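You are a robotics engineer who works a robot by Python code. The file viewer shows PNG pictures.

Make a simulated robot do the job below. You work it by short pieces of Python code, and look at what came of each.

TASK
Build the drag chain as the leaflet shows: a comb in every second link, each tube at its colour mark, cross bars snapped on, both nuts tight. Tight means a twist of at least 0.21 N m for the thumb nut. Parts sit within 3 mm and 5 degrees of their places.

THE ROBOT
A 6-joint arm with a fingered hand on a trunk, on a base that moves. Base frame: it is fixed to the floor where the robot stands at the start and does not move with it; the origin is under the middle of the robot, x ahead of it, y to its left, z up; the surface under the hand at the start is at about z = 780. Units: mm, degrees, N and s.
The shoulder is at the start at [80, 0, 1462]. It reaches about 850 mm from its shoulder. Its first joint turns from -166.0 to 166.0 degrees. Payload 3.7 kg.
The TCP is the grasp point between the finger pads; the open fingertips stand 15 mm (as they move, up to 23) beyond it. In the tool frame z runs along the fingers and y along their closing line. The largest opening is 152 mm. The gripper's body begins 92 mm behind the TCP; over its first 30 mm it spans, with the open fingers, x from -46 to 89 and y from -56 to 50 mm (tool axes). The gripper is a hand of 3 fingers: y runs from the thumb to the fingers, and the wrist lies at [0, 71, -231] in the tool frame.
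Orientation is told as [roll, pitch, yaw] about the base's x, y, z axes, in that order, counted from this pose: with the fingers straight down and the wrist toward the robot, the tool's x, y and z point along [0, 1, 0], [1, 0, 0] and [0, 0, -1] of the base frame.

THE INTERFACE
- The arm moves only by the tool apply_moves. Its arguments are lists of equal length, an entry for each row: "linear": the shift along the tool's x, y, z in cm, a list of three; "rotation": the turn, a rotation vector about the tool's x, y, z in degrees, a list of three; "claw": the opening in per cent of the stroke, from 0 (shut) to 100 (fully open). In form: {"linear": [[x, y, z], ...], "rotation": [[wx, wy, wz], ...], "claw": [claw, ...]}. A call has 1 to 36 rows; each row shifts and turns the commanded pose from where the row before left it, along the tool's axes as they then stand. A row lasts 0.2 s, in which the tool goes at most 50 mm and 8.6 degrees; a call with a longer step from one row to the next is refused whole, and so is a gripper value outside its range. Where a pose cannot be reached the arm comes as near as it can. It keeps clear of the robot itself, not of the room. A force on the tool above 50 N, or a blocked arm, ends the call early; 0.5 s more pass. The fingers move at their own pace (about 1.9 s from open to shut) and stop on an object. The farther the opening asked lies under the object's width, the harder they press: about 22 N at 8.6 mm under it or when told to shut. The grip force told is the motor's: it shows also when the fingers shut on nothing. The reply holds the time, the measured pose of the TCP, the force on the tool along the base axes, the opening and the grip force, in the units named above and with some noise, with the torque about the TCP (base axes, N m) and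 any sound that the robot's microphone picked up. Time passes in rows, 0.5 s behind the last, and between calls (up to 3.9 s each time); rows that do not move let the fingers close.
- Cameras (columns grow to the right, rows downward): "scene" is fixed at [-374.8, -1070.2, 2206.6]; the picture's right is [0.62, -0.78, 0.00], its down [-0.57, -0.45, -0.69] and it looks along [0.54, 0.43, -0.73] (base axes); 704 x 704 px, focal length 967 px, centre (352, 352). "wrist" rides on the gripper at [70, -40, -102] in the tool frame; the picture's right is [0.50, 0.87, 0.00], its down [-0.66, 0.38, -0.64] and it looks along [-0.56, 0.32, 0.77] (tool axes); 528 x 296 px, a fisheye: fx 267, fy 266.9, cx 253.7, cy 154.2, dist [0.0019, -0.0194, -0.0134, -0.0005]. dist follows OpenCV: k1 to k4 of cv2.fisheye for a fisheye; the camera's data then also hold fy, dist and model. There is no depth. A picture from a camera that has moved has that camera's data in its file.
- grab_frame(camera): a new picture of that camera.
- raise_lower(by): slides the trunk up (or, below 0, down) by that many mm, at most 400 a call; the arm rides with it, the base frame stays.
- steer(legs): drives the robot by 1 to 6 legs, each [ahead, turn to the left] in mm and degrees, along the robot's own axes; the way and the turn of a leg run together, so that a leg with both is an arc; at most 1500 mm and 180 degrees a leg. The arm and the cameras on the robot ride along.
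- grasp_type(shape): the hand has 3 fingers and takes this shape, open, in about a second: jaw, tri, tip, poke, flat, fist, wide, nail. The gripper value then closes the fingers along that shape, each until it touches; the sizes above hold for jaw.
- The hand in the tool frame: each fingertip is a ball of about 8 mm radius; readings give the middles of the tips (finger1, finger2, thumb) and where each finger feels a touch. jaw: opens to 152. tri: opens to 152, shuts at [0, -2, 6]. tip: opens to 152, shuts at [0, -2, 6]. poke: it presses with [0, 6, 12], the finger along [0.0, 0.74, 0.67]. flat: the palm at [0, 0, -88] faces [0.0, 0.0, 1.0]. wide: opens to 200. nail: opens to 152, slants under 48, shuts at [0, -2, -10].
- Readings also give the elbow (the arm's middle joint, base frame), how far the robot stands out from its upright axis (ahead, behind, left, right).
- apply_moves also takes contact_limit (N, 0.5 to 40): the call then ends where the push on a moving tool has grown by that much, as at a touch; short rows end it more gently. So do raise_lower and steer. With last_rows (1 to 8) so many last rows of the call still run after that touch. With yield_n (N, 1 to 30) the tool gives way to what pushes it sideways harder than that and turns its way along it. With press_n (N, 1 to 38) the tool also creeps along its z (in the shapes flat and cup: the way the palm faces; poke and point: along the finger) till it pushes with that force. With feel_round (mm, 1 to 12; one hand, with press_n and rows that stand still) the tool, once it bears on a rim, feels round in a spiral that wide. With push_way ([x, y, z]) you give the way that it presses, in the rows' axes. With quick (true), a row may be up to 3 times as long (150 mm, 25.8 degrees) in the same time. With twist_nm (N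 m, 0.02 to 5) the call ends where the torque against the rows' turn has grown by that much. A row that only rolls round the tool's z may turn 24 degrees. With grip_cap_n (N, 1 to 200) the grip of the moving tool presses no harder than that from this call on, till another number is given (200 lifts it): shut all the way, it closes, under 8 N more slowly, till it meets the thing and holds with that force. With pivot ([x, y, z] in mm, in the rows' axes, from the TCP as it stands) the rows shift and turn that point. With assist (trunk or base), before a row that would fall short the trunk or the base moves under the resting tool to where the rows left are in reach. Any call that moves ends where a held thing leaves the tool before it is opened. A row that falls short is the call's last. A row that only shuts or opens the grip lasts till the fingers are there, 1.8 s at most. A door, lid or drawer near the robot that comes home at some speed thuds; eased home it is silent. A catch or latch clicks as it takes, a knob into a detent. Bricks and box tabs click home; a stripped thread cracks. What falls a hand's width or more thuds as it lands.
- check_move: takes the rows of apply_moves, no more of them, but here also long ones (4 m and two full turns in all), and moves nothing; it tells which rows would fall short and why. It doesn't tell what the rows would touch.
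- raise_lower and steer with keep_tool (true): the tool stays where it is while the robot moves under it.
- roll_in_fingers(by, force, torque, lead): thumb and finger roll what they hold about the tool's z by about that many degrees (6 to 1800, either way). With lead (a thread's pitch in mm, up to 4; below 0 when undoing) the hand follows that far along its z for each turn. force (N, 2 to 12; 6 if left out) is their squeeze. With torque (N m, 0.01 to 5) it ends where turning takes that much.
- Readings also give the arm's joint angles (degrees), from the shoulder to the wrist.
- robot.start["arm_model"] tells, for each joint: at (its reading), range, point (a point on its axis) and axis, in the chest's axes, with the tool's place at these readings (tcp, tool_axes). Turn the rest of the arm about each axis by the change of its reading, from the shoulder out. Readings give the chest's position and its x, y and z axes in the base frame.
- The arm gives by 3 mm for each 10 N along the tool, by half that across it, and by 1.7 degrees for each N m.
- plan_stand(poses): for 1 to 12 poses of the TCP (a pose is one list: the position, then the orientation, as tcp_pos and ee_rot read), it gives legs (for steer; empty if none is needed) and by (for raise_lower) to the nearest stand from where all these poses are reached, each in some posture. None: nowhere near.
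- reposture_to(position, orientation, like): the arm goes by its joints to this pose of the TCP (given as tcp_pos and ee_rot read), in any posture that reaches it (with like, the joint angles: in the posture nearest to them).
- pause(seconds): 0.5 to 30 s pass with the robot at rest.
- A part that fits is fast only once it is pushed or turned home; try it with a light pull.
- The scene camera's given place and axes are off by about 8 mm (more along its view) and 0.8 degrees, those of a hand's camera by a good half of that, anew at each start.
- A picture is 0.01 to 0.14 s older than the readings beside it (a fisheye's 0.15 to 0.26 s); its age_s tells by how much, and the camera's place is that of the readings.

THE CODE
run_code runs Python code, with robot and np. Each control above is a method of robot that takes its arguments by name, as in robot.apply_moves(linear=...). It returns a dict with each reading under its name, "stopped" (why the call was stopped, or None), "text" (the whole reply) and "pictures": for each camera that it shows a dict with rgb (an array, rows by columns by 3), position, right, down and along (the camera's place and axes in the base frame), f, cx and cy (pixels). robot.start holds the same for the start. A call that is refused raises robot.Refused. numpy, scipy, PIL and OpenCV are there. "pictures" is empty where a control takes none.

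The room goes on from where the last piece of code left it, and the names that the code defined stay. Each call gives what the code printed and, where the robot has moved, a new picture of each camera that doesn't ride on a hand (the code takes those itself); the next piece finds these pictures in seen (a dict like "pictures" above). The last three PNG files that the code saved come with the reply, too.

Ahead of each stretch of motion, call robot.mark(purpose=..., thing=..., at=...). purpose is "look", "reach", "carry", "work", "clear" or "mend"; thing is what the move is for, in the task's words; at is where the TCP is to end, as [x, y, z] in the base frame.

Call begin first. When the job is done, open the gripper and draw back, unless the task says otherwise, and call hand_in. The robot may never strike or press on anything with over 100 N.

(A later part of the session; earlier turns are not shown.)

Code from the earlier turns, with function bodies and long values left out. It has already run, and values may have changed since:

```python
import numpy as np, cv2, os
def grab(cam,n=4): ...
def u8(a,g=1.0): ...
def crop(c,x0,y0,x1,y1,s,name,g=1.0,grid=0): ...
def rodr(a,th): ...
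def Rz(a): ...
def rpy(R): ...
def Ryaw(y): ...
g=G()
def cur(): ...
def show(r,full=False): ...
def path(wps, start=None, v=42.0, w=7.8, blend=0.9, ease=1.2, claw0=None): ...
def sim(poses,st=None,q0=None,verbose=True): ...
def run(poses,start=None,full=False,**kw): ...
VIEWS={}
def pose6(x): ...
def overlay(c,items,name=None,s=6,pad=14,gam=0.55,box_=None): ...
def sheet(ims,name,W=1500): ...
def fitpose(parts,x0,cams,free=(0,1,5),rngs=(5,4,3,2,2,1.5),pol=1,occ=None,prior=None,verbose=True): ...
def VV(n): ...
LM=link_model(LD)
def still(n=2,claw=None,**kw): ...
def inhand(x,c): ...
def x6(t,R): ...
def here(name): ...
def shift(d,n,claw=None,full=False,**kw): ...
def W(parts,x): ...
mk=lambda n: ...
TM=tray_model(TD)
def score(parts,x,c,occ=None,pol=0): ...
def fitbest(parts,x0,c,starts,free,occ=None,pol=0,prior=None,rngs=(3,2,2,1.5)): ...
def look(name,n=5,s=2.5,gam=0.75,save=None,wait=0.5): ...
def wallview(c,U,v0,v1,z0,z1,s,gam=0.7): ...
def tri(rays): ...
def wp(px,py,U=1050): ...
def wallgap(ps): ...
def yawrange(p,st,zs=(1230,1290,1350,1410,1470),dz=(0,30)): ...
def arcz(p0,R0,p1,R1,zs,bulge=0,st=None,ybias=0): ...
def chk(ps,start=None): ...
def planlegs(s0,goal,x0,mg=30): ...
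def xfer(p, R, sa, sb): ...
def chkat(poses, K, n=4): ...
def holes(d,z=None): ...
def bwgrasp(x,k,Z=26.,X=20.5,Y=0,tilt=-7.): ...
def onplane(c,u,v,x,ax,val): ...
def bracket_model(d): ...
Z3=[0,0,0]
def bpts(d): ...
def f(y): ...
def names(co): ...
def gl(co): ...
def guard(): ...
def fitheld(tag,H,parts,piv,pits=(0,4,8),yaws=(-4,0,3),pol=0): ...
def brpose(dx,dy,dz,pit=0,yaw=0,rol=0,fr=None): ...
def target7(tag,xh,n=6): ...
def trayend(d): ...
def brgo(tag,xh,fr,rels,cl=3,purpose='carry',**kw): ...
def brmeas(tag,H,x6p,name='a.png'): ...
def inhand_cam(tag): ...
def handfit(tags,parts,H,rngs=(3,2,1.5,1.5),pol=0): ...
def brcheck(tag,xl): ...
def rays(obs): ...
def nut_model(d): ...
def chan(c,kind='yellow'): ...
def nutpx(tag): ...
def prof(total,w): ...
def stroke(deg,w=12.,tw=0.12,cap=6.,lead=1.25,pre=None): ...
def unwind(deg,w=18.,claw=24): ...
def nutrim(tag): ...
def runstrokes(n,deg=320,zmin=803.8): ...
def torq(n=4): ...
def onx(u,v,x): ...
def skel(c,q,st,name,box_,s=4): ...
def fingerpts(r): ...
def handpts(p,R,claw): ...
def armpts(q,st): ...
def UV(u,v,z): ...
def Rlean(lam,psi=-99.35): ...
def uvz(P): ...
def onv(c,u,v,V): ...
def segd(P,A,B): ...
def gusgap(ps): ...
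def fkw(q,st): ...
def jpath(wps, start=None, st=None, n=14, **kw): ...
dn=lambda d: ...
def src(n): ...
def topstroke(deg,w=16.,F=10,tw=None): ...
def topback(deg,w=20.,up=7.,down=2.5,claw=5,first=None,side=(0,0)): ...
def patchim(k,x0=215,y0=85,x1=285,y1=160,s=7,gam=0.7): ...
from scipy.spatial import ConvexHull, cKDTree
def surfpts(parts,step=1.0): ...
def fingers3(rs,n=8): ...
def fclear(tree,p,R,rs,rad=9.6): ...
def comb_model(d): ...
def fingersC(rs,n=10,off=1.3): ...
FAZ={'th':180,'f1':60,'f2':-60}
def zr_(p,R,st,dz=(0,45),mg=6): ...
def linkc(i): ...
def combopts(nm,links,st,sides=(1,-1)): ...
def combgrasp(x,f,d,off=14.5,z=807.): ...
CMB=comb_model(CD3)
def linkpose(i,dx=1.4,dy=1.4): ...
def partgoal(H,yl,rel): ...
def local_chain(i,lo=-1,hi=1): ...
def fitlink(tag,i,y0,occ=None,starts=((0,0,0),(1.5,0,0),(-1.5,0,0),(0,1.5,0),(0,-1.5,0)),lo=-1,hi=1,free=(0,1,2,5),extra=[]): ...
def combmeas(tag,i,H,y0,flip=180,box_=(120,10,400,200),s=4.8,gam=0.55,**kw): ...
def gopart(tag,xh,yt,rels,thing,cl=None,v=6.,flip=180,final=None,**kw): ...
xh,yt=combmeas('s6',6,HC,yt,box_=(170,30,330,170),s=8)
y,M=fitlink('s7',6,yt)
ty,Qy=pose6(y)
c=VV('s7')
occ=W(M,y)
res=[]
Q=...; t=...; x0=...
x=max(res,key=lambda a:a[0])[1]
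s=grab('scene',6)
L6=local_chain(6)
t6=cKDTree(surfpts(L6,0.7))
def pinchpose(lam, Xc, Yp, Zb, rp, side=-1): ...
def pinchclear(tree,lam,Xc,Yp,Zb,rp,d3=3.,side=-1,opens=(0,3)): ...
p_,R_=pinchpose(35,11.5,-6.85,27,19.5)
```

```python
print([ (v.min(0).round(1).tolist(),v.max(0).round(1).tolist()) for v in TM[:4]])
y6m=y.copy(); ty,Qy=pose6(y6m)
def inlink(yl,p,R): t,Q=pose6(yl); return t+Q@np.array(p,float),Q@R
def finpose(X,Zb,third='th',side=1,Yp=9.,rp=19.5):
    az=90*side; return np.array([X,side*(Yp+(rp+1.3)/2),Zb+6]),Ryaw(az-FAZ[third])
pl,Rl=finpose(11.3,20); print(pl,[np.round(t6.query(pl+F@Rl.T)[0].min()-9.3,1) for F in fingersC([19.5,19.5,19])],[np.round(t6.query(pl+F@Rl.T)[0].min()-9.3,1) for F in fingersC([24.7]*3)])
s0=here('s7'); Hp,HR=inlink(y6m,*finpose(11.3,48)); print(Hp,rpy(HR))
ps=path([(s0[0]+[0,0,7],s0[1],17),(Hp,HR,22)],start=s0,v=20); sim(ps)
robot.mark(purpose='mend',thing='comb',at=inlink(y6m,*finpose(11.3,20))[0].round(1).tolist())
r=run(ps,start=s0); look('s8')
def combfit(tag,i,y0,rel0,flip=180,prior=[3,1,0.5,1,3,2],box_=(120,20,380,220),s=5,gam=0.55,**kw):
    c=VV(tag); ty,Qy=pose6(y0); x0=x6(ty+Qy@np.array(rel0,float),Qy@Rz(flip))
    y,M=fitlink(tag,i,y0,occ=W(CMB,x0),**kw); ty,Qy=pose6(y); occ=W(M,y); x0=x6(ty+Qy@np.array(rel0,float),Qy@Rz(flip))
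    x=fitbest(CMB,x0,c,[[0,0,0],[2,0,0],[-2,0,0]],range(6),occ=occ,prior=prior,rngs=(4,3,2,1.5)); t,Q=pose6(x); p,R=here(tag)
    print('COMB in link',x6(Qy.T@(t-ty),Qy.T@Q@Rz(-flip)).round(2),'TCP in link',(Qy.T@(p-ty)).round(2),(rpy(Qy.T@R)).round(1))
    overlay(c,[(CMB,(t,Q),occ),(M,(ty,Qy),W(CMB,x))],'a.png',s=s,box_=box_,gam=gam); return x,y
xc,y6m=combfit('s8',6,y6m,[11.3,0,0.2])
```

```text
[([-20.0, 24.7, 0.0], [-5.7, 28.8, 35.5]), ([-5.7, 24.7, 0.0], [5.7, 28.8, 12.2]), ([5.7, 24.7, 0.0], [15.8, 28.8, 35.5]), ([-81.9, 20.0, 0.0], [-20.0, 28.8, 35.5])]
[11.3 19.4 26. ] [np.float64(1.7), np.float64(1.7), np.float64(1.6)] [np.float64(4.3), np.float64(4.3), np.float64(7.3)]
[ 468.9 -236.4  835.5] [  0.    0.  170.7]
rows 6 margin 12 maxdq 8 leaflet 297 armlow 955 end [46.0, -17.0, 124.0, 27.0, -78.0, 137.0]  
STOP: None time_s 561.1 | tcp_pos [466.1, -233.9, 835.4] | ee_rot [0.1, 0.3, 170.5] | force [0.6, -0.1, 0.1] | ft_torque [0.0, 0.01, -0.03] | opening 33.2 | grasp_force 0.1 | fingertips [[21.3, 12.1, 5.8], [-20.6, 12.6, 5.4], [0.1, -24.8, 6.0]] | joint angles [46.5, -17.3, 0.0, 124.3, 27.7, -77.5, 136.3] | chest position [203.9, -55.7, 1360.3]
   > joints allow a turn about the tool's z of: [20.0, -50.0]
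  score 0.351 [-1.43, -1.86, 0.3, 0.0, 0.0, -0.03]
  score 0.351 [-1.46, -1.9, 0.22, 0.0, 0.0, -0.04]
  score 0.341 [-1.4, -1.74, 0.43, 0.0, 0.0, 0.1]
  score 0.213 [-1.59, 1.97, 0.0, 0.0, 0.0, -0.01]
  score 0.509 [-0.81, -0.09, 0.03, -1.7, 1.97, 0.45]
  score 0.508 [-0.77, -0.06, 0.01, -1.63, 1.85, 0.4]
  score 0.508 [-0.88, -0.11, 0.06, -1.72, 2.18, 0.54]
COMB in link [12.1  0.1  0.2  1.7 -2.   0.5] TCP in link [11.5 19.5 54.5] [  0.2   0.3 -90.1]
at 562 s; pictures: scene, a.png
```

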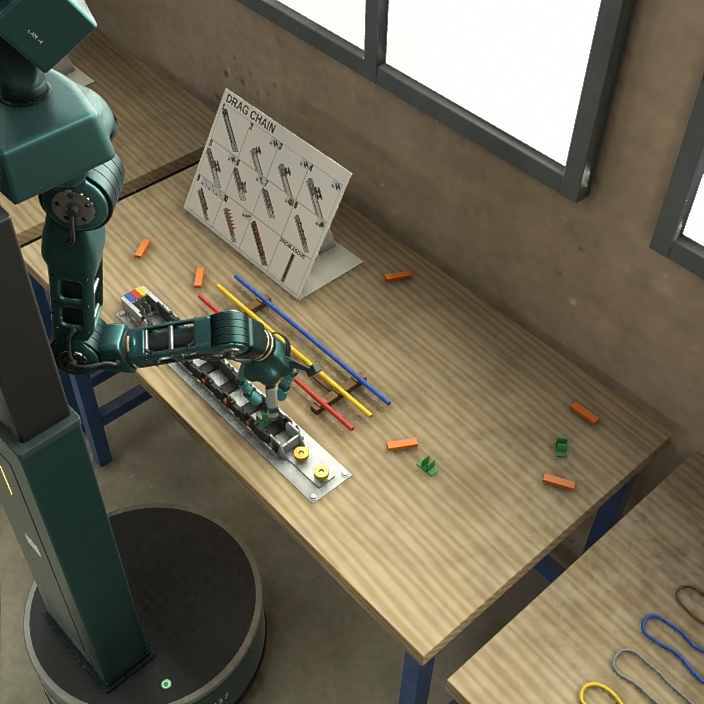

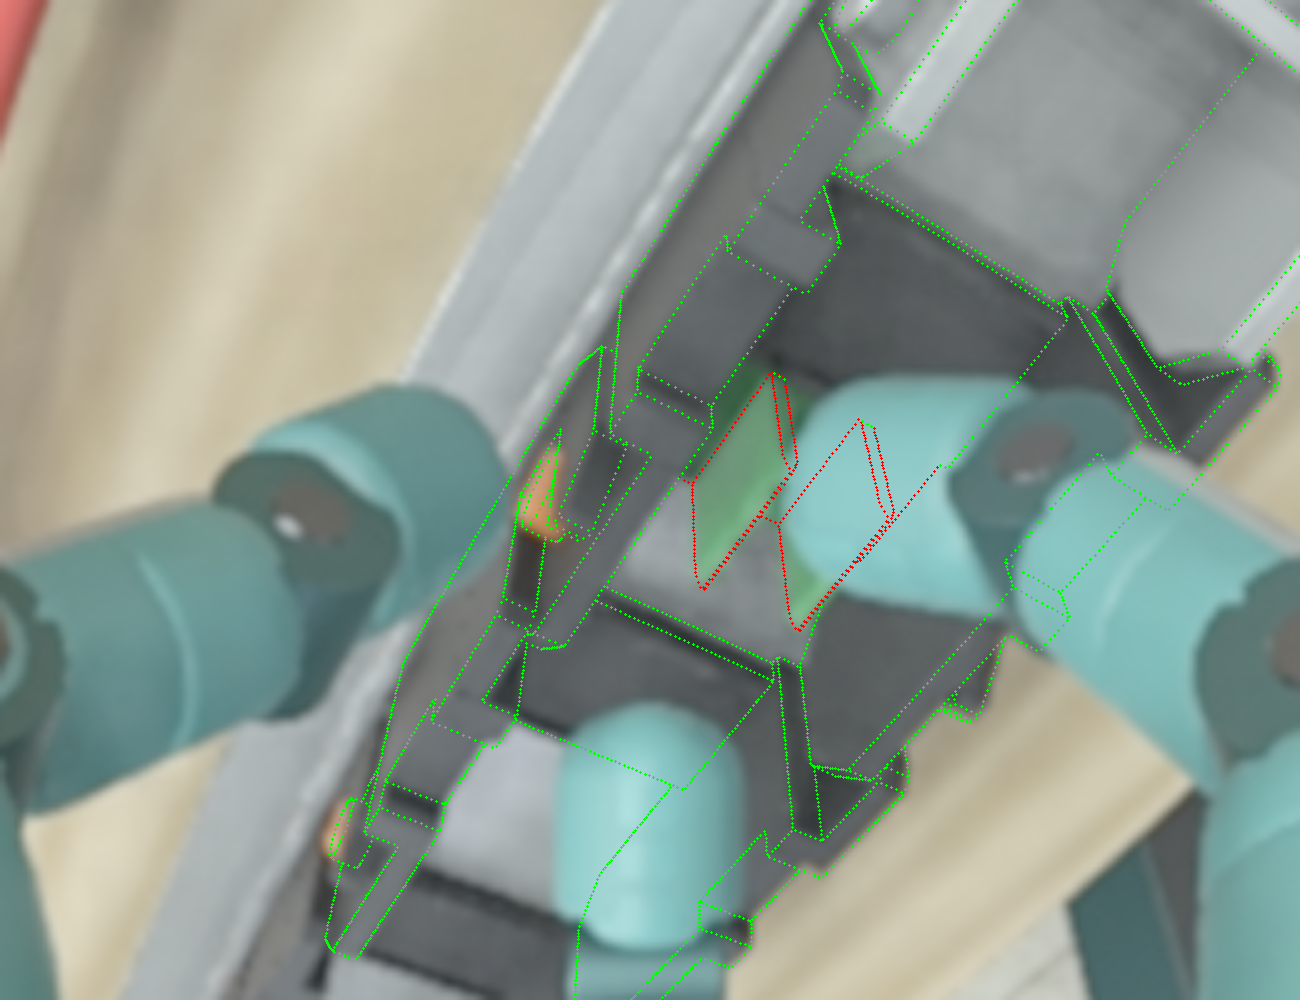

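```python
s0=here('s8'); Gp,GR=inlink(y6m,*finpose(11.4,19.5))
ps=path([(Gp,GR,22)],start=s0,v=6); sim(ps)
r=run(ps,start=s0,contact_limit=2.5); look('s9')
xc,y6m=combfit('s9',6,y6m,[11.5,0,0.2],box_=(150,20,370,220),s=6)
def stretch(tag,x0,y0,x1,y1,s,lo=1,hi=70):
    I=VIEWS[tag]['rgb'][y0:y1,x0:x1].astype(np.float32); a,b=np.percentile(I,lo),np.percentile(I,hi)
    return np.ascontiguousarray(np.clip(cv2.resize((I-a)/(b-a)*230,None,fx=s,fy=s,interpolation=cv2.INTER_CUBIC),0,255).astype(np.uint8))
sheet([stretch('s8',230,40,350,160,6,hi=50),stretch('s7',215,65,290,150,8,hi=60)],'b.png')
```

```text
rows 7 margin 23 maxdq 1 leaflet 290 armlow 957 end [46.0, -18.0, 118.0, 28.0, -72.0, 134.0]  
STOP: None time_s 563.4 | tcp_pos [466.7, -235.8, 806.9] | ee_rot [-0.2, -0.1, 170.5] | force [0.3, 0.3, 0.6] | ft_torque [0.0, -0.02, -0.01] | opening 33.3 | grasp_force 0.1 | fingertips [[21.3, 12.1, 5.8], [-20.6, 12.6, 5.4], [0.1, -24.8, 6.0]] | joint angles [46.7, -17.4, 0.0, 118.1, 28.5, -72.4, 133.3] | chest position [204.0, -55.8, 1360.3]
   > joints allow a turn about the tool's z of: [20.0, -60.0]
  score 0.315 [0.21, -0.46, 0.66, 0.0, 0.0, 0.02]
  score 0.314 [0.24, -0.46, 0.66, 0.0, 0.0, 0.02]
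  score 0.314 [0.24, -0.45, 0.66, 0.0, 0.0, 0.02]
  score 0.314 [0.24, -0.45, 0.66, 0.0, 0.0, 0.02]
  score 0.538 [-0.0, -0.15, 0.44, -1.08, -0.53, 0.39]
  score 0.537 [-0.35, -0.37, 0.81, -1.07, -0.34, 0.38]
  score 0.536 [0.22, -0.01, 0.16, -1.12, -0.59, 0.38]
COMB in link [11.5  0.1  0.6  1.1  0.5  0.4] TCP in link [12.1 19.9 25.8] [ -0.1  -0.  -90.1]
at 564 s; pictures: scene, a.png, b.png
```

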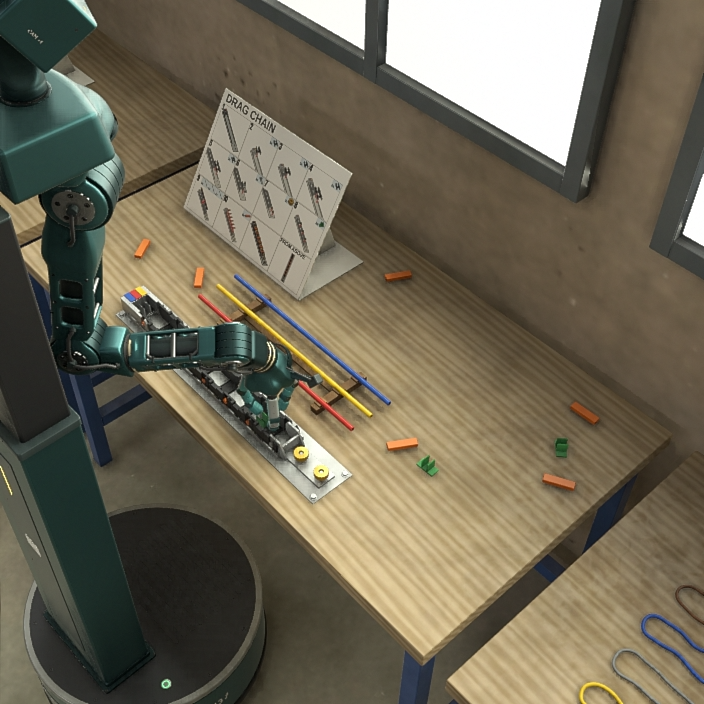

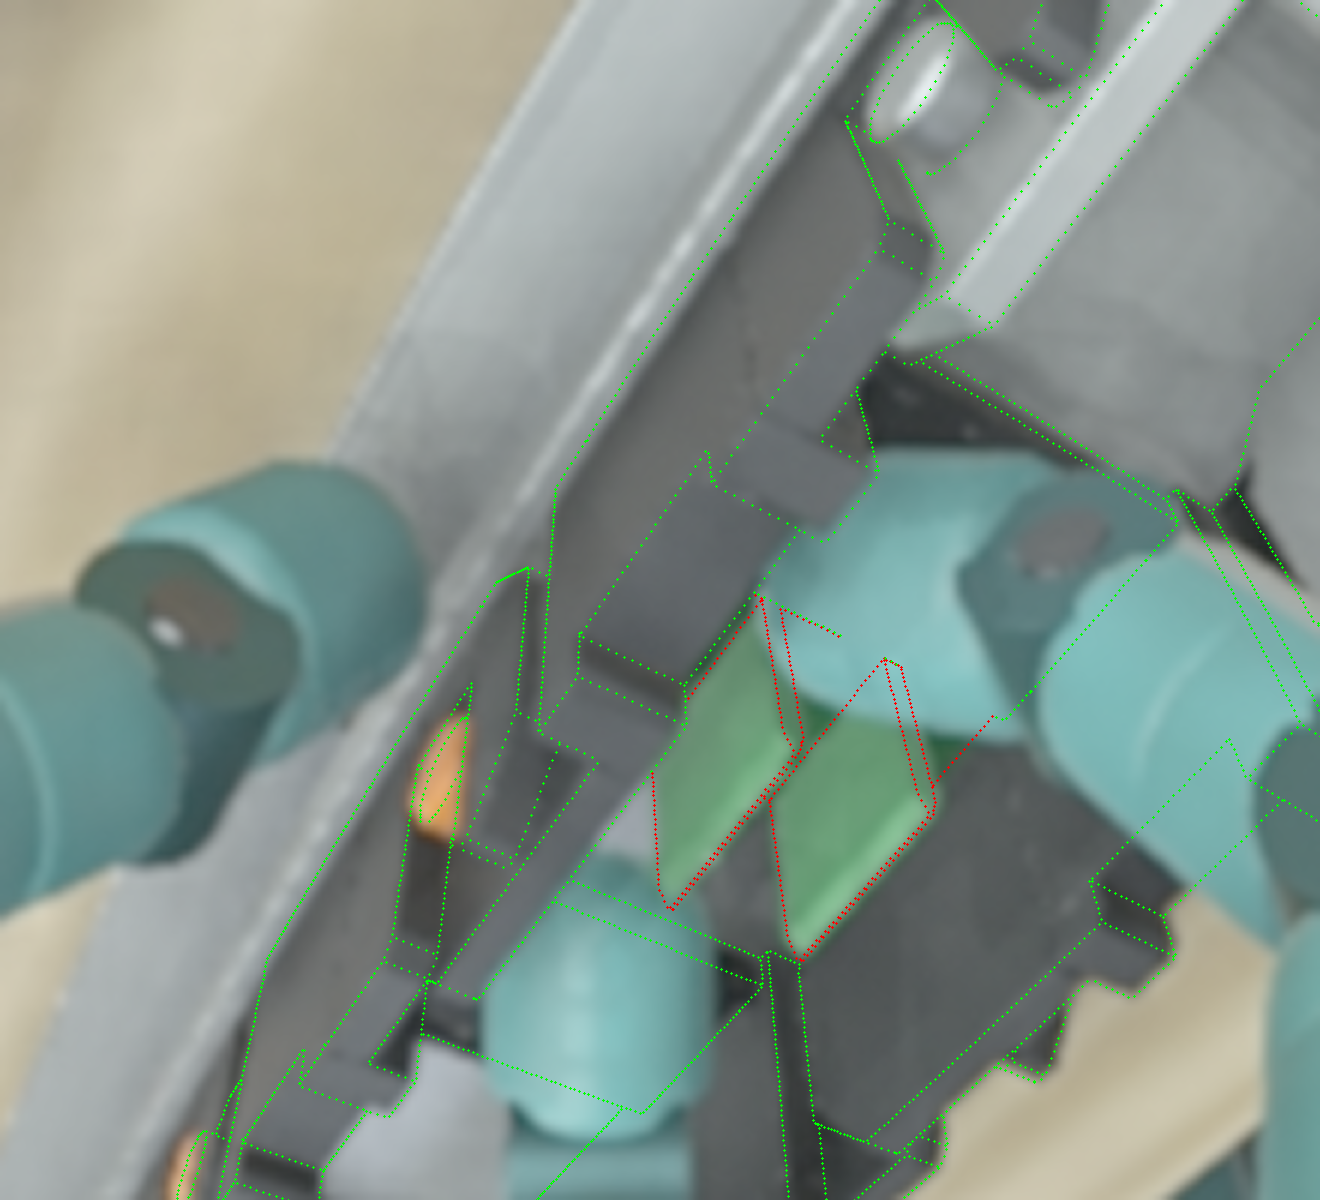

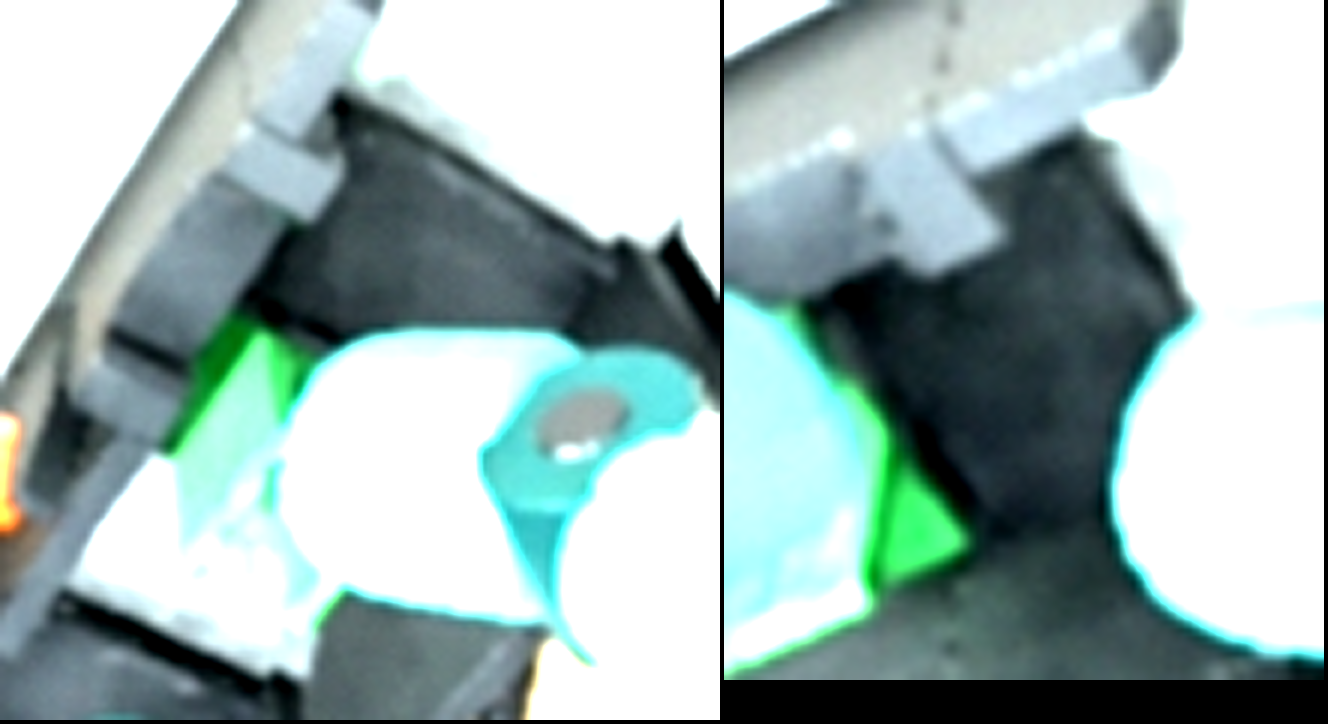

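```python
ty,Qy=pose6(y6m); d=cur()[1].T@Qy@np.array([-0.4,-0.6,0])/10
r=show(robot.apply_moves(linear=[d.tolist(),Z3],rotation=[Z3]*2,claw=[22,14.5],grip_cap_n=8)); g.claw=14.5
look('s10',wait=0); print(np.hypot(*np.array(r['fingertips'])[:,:2].T))
xc,y6m=combfit('s10',6,y6m,[11.5,0,0.2],box_=(170,60,350,210),s=7,prior=[3,1,1,3,3,3])
```

```text
STOP: None time_s 565.2 | tcp_pos [466.8, -235.7, 807.1] | ee_rot [-0.2, -0.1, 170.5] | force [-0.3, -0.2, 0.9] | ft_torque [0.01, -0.03, 0.01] | opening 21.2 | grasp_force 0.0 | fingertips [[16.6, 9.2, 7.1], [-17.9, 10.3, 6.6], [0.7, -19.1, 6.2]] | joint angles [46.6, -17.4, 0.0, 118.1, 28.5, -72.4, 133.3] | chest position [204.1, -55.8, 1360.3]
   > touch: [[10.4, 10.7, 6.4], [-10.1, 11.8, 7.2], -]
   > joints allow a turn about the tool's z of: [20.0, -60.0]
[19.  20.7 19.1]
  score 0.307 [0.12, -0.09, 0.15, 0.0, 0.0, 0.04]
  score 0.306 [0.14, -0.06, 0.19, 0.0, 0.0, 0.04]
  score 0.306 [0.13, -0.09, 0.15, 0.0, 0.0, 0.04]
  score 0.306 [0.13, -0.08, 0.16, 0.0, 0.0, 0.04]
  score 0.624 [0.85, 0.05, -0.19, -0.66, -1.1, 1.56]
  score 0.619 [0.63, -0.06, -0.04, -0.67, -0.84, 1.54]
  score 0.618 [0.4, -0.19, 0.1, -0.76, -0.5, 1.56]
COMB in link [10.7 -0.1  0.   0.7  1.1  1.6] TCP in link [12.1 20.1 25.8] [ -0.1  -0.  -90.1]
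at 565 s; pictures: scene, a.png
```

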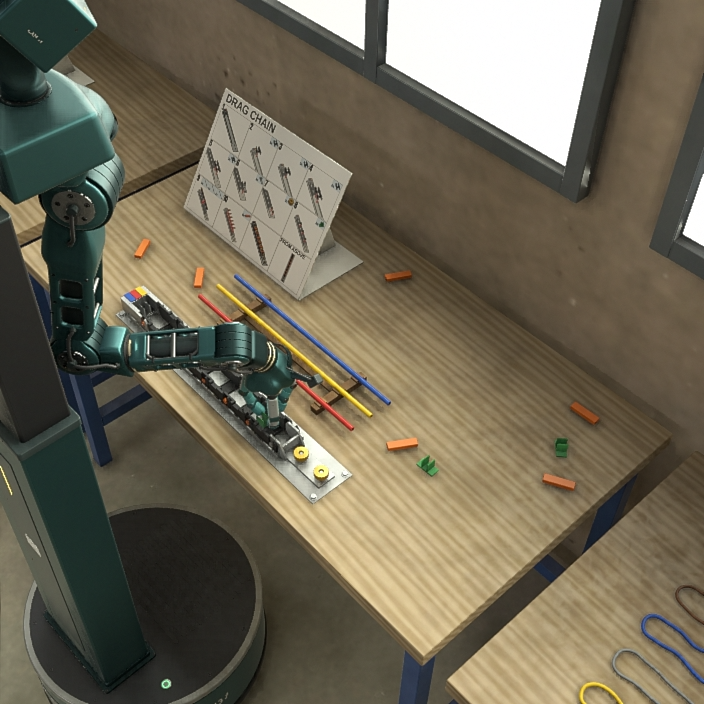

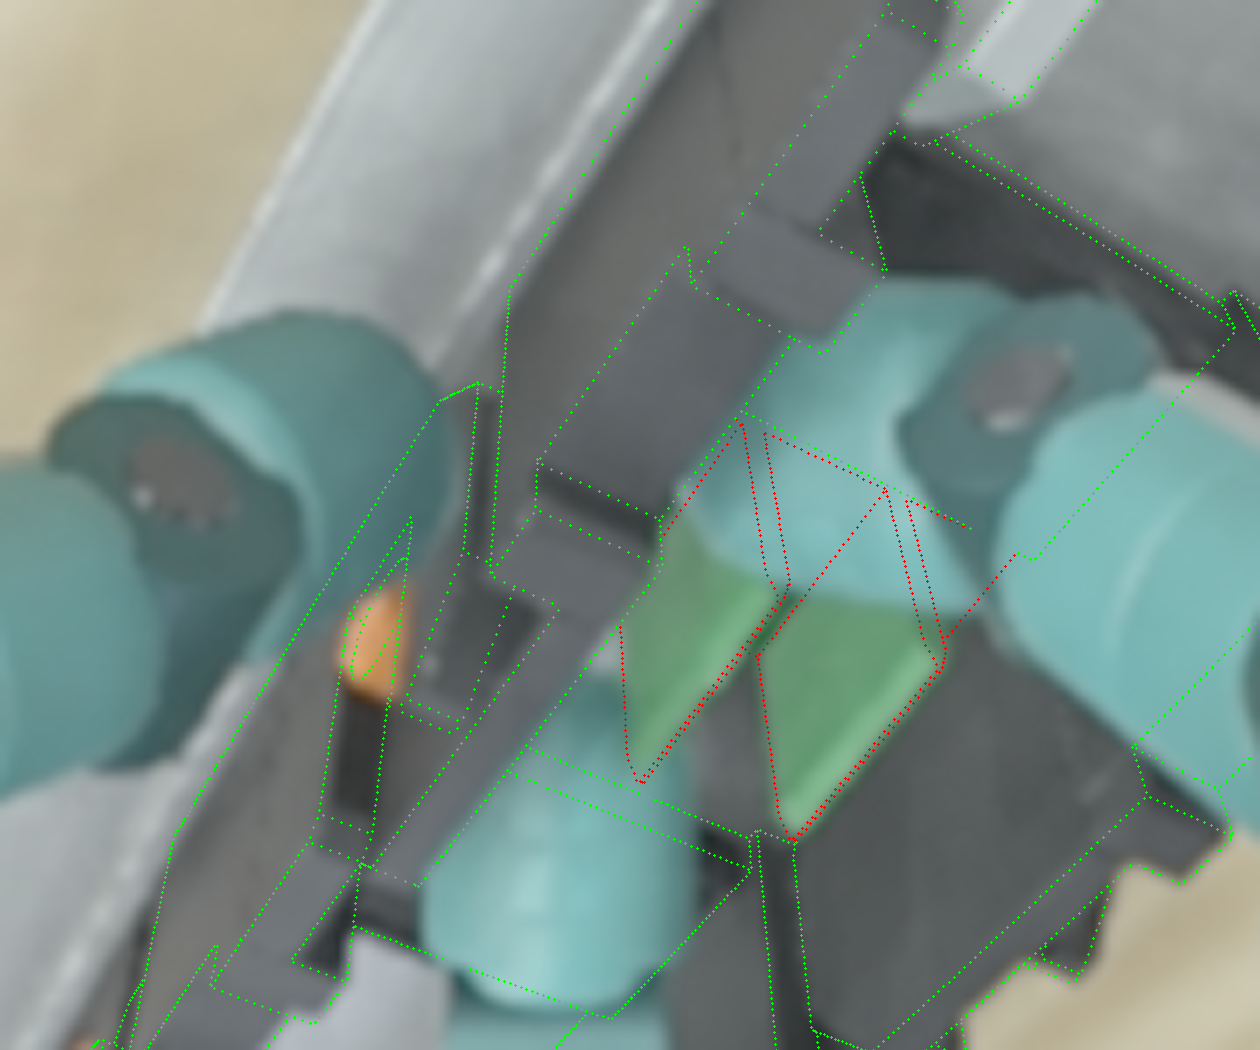

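```python
H2=inhand(xc,VIEWS['s10'])
r=shift([0,0,8.5],3); look('s11')
xh,yt=combmeas('s11',6,H2,y6m,box_=(170,60,350,210),s=7)
```

```text
STOP: None time_s 566.2 | tcp_pos [465.7, -234.7, 815.4] | ee_rot [-0.2, -0.1, 170.6] | force [0.0, -0.3, -0.2] | ft_torque [0.01, 0.01, 0.02] | opening 21.8 | grasp_force 0.0 | fingertips [[16.5, 10.6, 6.0], [-16.8, 10.6, 5.6], [0.7, -19.1, 6.2]] | joint angles [46.7, -17.5, 0.0, 119.9, 28.3, -73.9, 134.2] | chest position [204.0, -55.8, 1360.3]
   > touch: [[10.0, 10.4, 6.1], [-10.6, 11.4, 6.0], -]
   > joints allow a turn about the tool's z of: [20.0, -60.0]
fit [448.68, -232.62, 789.6, -3.47, 0.9, 83.43] n 119 med 0.29 in 0.83
  score 0.332 [0.42, 0.55, -1.07, 0.0, 0.0, -0.13]
  score 0.331 [0.45, 0.55, -1.06, 0.0, 0.0, -0.14]
  score 0.331 [0.44, 0.55, -1.06, 0.0, 0.0, -0.14]
  score 0.331 [0.44, 0.55, -1.06, 0.0, 0.0, -0.14]
COMB in link [11.56, 0.7, 8.01, 3.47, -0.9, 2.85]
at 567 s; pictures: scene, a.png
```

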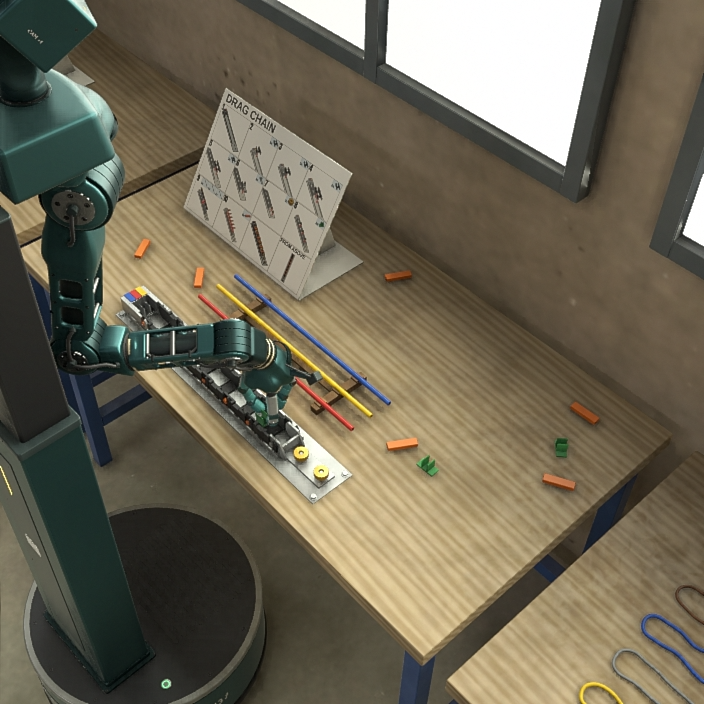

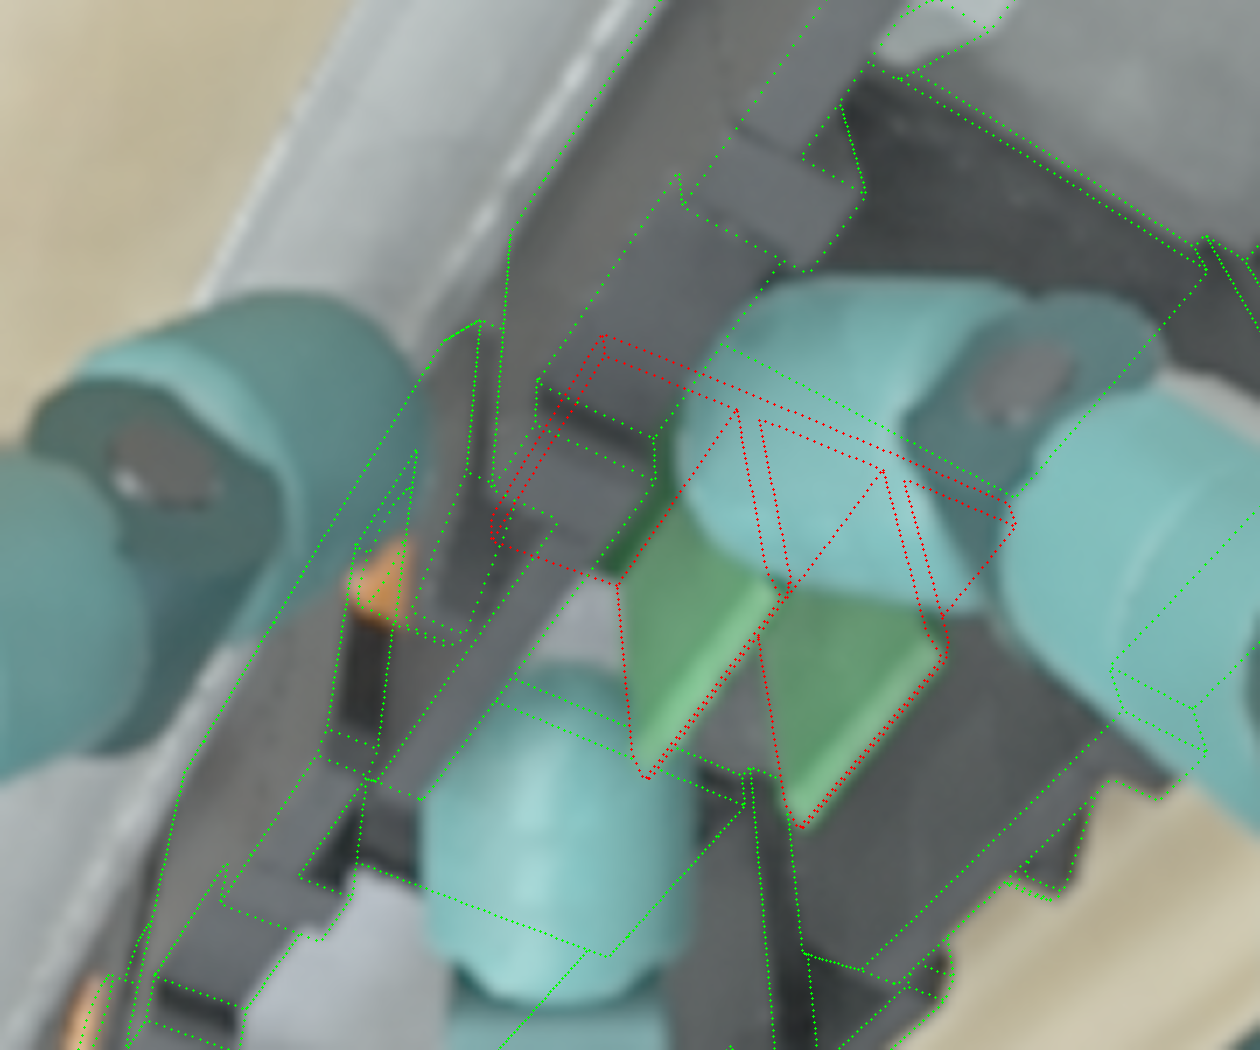

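```python
H2=inhand(xh,VIEWS['s11']); s0=here('s11'); ty,Qy=pose6(yt); t0,Qc0=pose6(xh)
def about(s0,piv,dyaw,d): M=Rz(dyaw); return piv+M@(s0[0]-piv)+d,M@s0[1]
wp=[about(s0,t0,0,Qy@[2,0,2]),about(s0,t0,-2,Qy@[23.5,-0.3,2]),about(s0,t0,-2,Qy@[23.5,-0.3,-4.5])]
ps=path(wp,start=s0,v=5,blend=0.6); sim(ps)
print([np.round([t6.query(Qy.T@(p+F@R.T-ty).T).__getitem__(0).min()-9.3 for F in fingersC([19.4,19.8,19.1])],1).tolist() for p,R in wp] if False else '')
for p,R in wp: print([round(t6.query((p+F@R.T-ty)@Qy)[0].min()-9.3,1) for F in fingersC([19.4,19.8,19.1])])
robot.mark(purpose='mend',thing='comb',at=wp[-1][0].round(1).tolist())
r=run(ps,start=s0,contact_limit=2); look('s12')
xh,yt=combmeas('s12',6,H2,yt,box_=(170,60,350,210),s=7)
```

```text
rows 8 margin 27 maxdq 1 leaflet 296 armlow 957 end [51.0, -15.0, 117.0, 29.0, -74.0, 132.0]  

[np.float64(1.6), np.float64(1.7), np.float64(1.8)]
[np.float64(2.8), np.float64(1.4), np.float64(1.5)]
[np.float64(2.7), np.float64(1.4), np.float64(1.5)]
STOP: None time_s 568.8 | tcp_pos [462.3, -258.4, 812.6] | ee_rot [-0.4, 0.0, 168.8] | force [0.2, -0.7, 1.8] | ft_torque [0.0, 0.03, -0.03] | opening 22.0 | grasp_force 0.1 | fingertips [[16.5, 10.6, 6.0], [-16.1, 9.7, 6.2], [0.7, -19.1, 6.2]] | joint angles [50.9, -14.7, 0.0, 116.9, 29.6, -75.0, 131.7] | chest position [203.9, -55.8, 1360.4]
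   > touch: [[10.2, 11.6, 5.5], [-9.9, 12.6, 5.7], -]
   > joints allow a turn about the tool's z of: [30.0, -60.0]
fit [444.96, -254.86, 788.54, -0.77, -3.46, 82.45] n 128 med 0.26 in 0.88
  score 0.346 [-0.61, -0.05, -0.44, 0.0, 0.0, 0.19]
  score 0.346 [-0.62, -0.05, -0.44, 0.0, 0.0, 0.2]
  score 0.346 [-0.62, -0.05, -0.43, 0.0, 0.0, 0.2]
  score 0.345 [-0.62, -0.05, -0.43, 0.0, 0.0, 0.2]
COMB in link [34.73, 0.6, 7.39, 0.77, 3.46, 1.67]
at 569 s; pictures: scene, a.png
```

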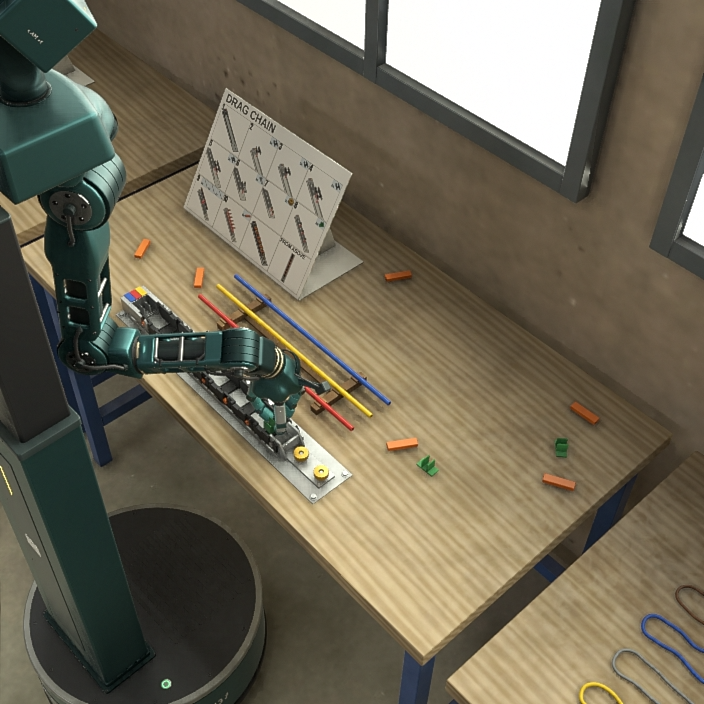

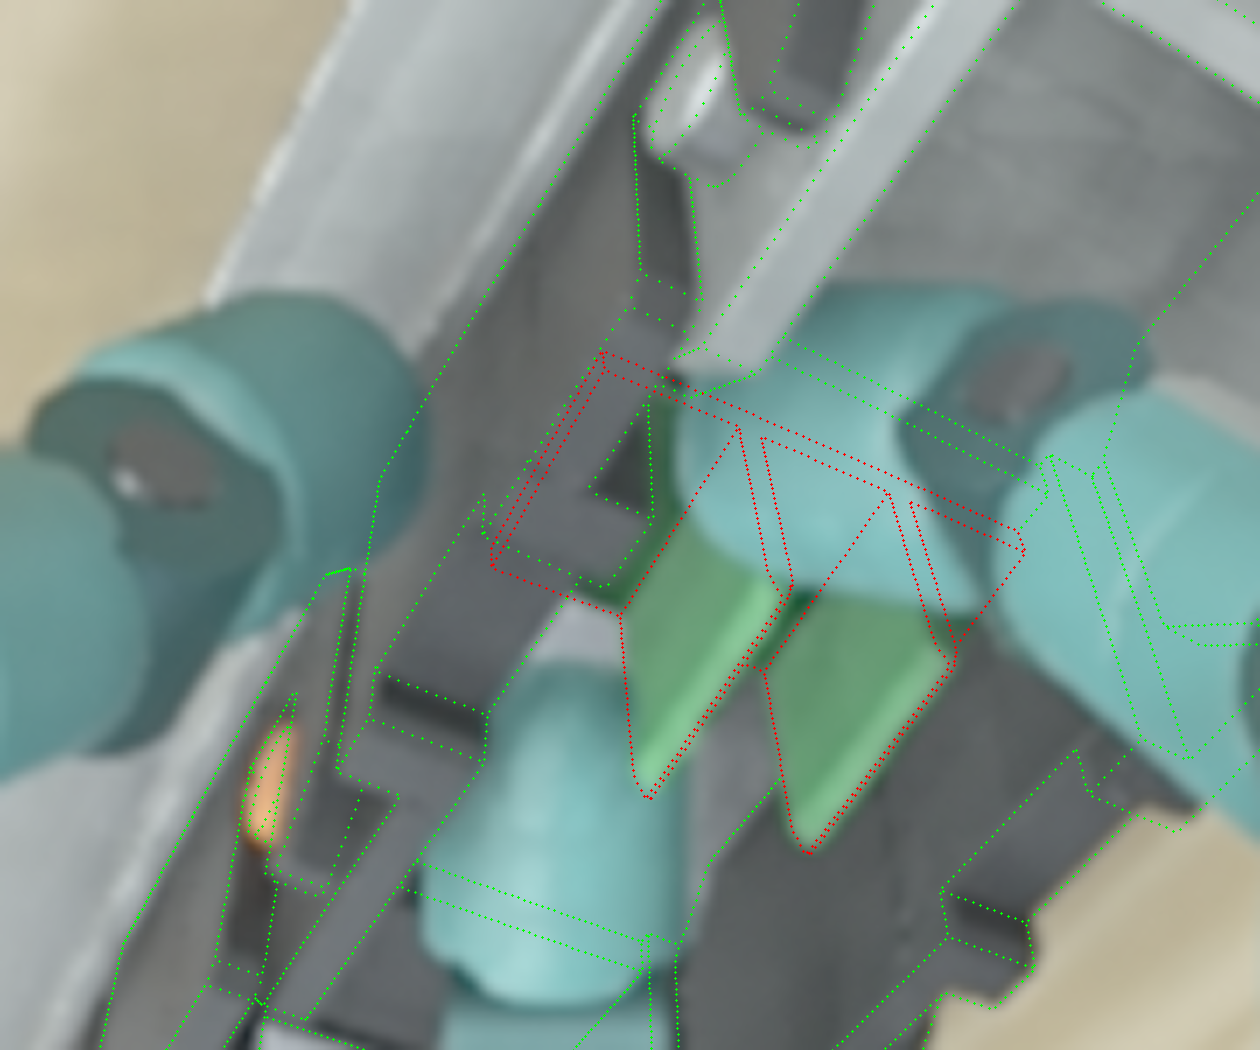

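```python
def stretch2(tag,x0,y0,x1,y1,s,lo,hi,sharp=0.8):
    I=VIEWS[tag]['rgb'][y0:y1,x0:x1].astype(np.float32).mean(-1); I=I+sharp*(I-cv2.GaussianBlur(I,(0,0),1.3))
    im=np.clip(cv2.resize((I-lo)/(hi-lo)*255,None,fx=s,fy=s,interpolation=cv2.INTER_CUBIC),0,255).astype(np.uint8)
    im=np.ascontiguousarray(np.repeat(im[...,None],3,-1)); cv2.putText(im,tag,(5,18),0,0.6,(255,0,0),2); return im
print([ (k,np.percentile(VIEWS[k]['rgb'][40:110,240:340].mean(-1),[2,30]).round()) for k in ('p3b','p4d','p5b','p6c','p2d','s8')])
sheet([stretch2(k,235,35,355,135,5,15,75) for k in ('p3b','p4d','p2d','s8')],'a.png',W=1300)
sheet([np.ascontiguousarray(u8(cv2.resize(VIEWS[k]['rgb'].astype(np.float32),None,fx=1.3,fy=1.3,interpolation=cv2.INTER_CUBIC),0.6)) for k in ('b1','b3','e2','f2','a2','c3','d3','p6c')],'b.png')
```

```text
[('p3b', array([ 8., 32.])), ('p4d', array([ 8., 31.])), ('p5b', array([28., 57.])), ('p6c', array([12., 30.])), ('p2d', array([ 8., 32.])), ('s8', array([25., 43.]))]
at 569 s; pictures: a.png, b.png
```

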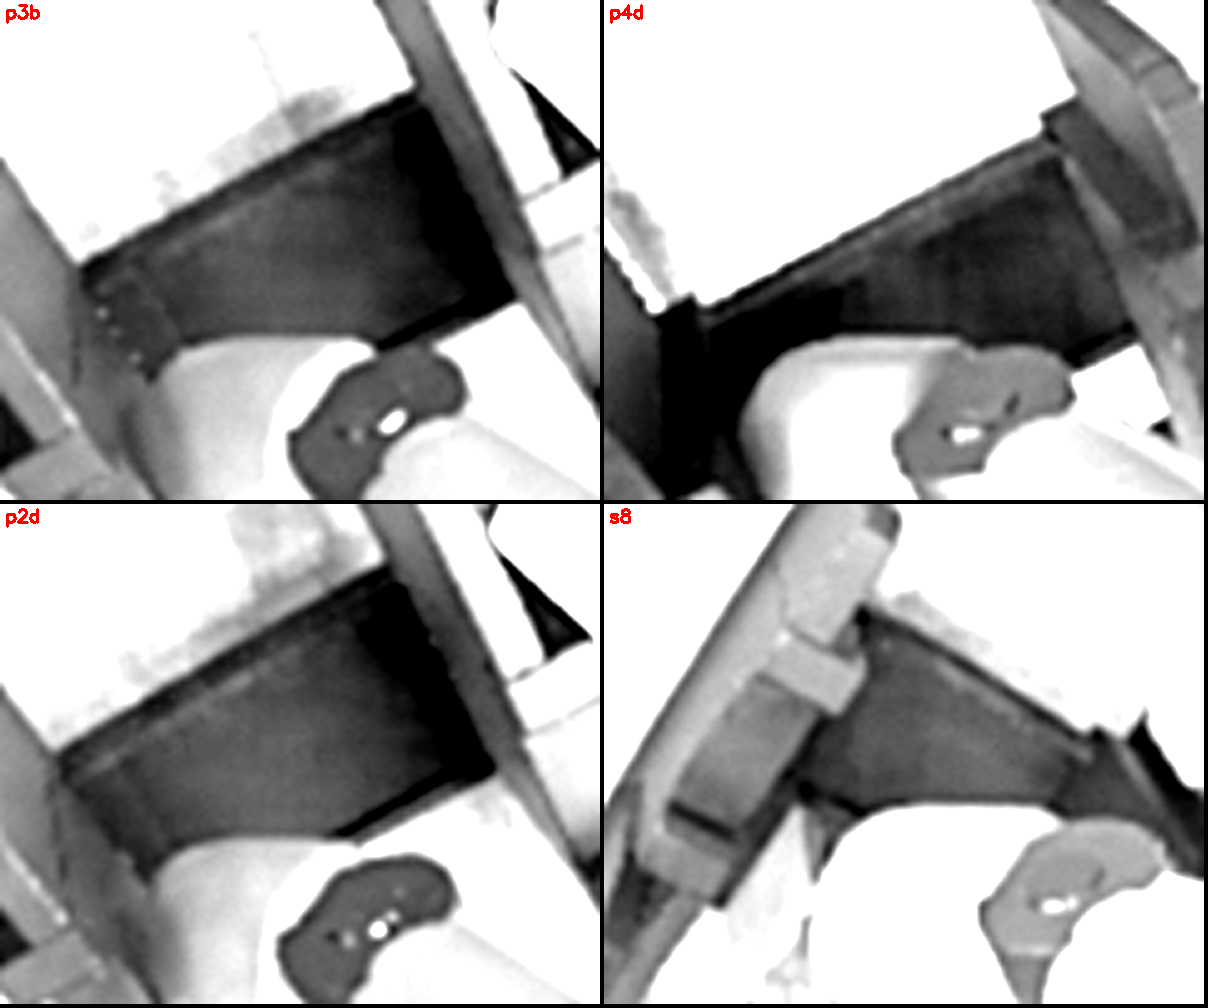

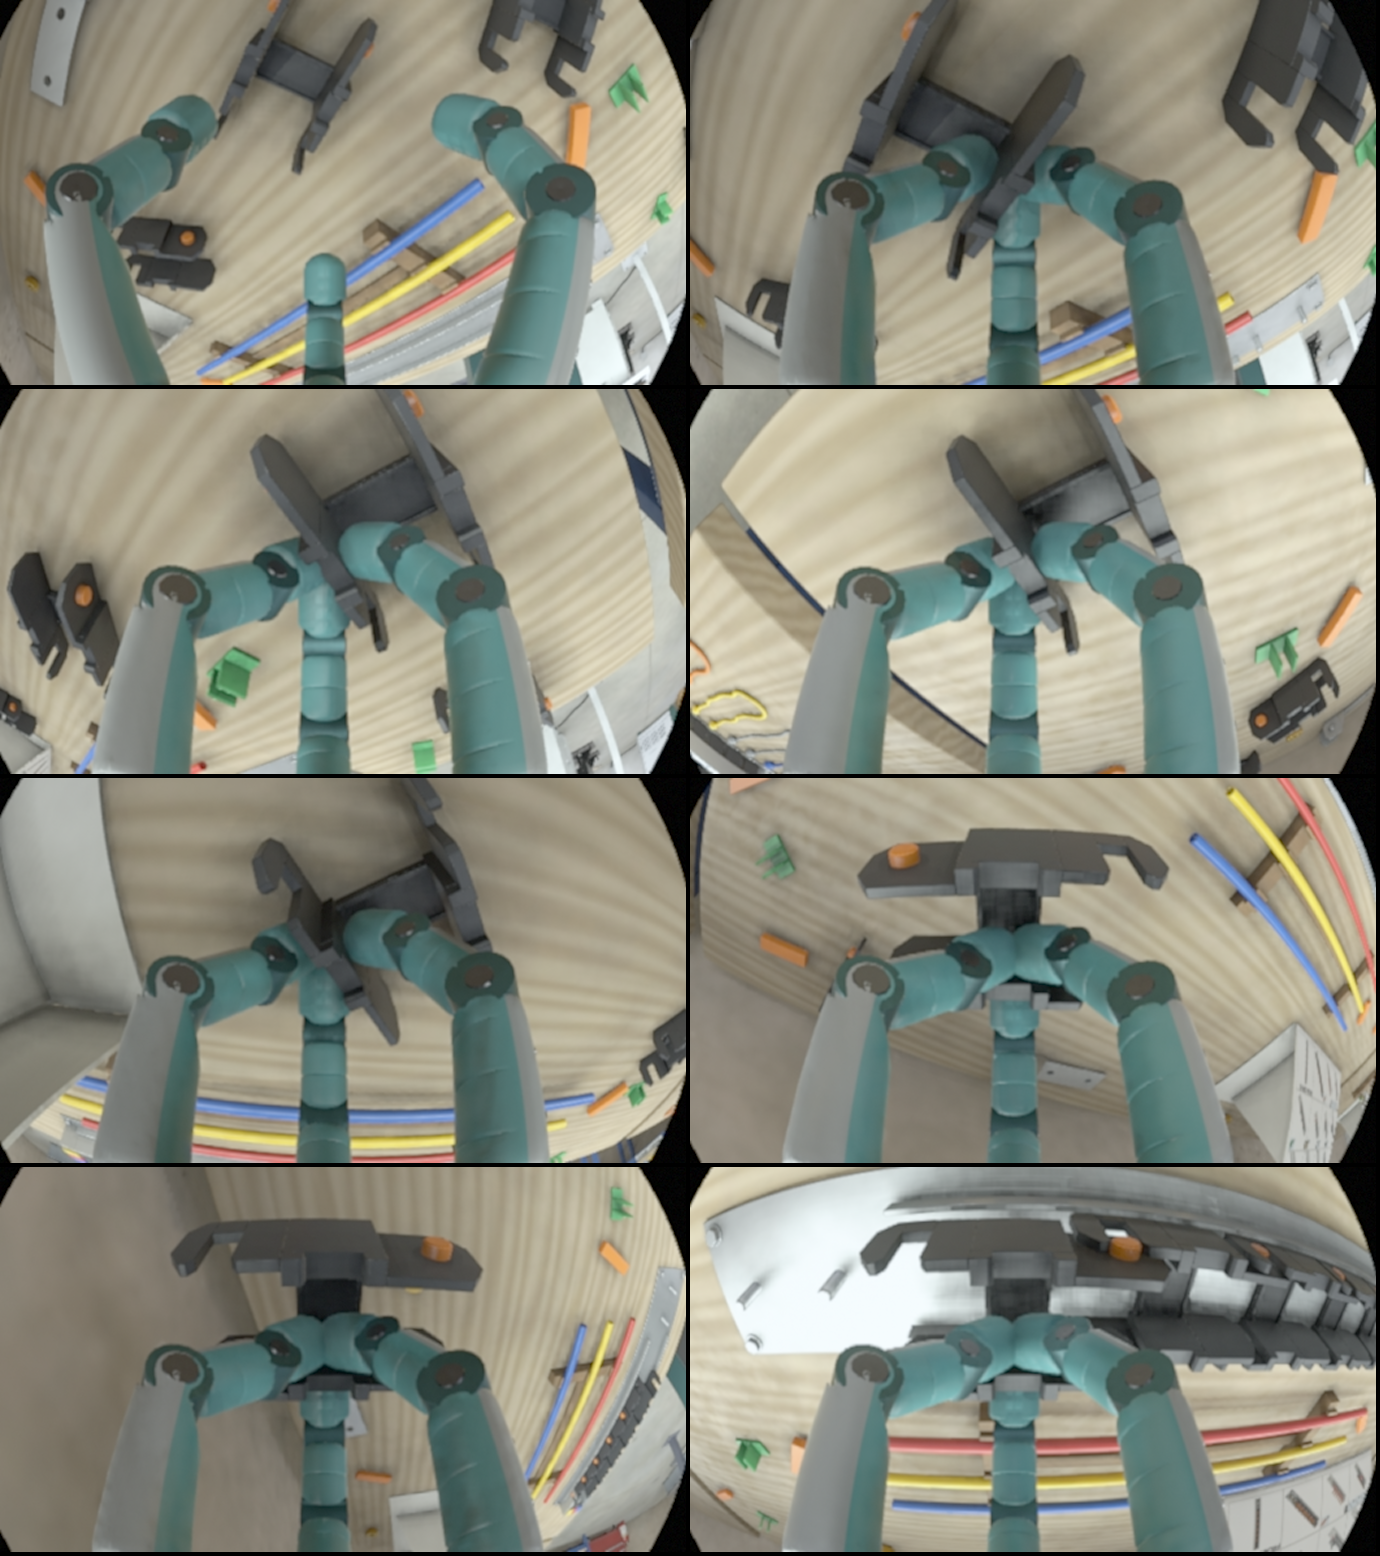

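```python
def stretch3(tag,x0,y0,x1,y1,s,plo=0.5,phi=55,sharp=0.6):
    I=VIEWS[tag]['rgb'][y0:y1,x0:x1].astype(np.float32).mean(-1); lo,hi=np.percentile(I,[plo,phi]); return stretch2(tag,x0,y0,x1,y1,s,lo-2,hi+6,sharp)
sheet([stretch3('b1',185,20,275,90,7),stretch3('b3',145,55,255,135,6),stretch3('c3',210,75,285,130,9,phi=45),stretch3('p6c',215,80,290,130,9,phi=45),stretch3('a2',240,50,350,125,6),stretch3('e2',240,40,350,115,6)],'a.png',W=1400)
```

```text
at 569 s; pictures: a.png
```

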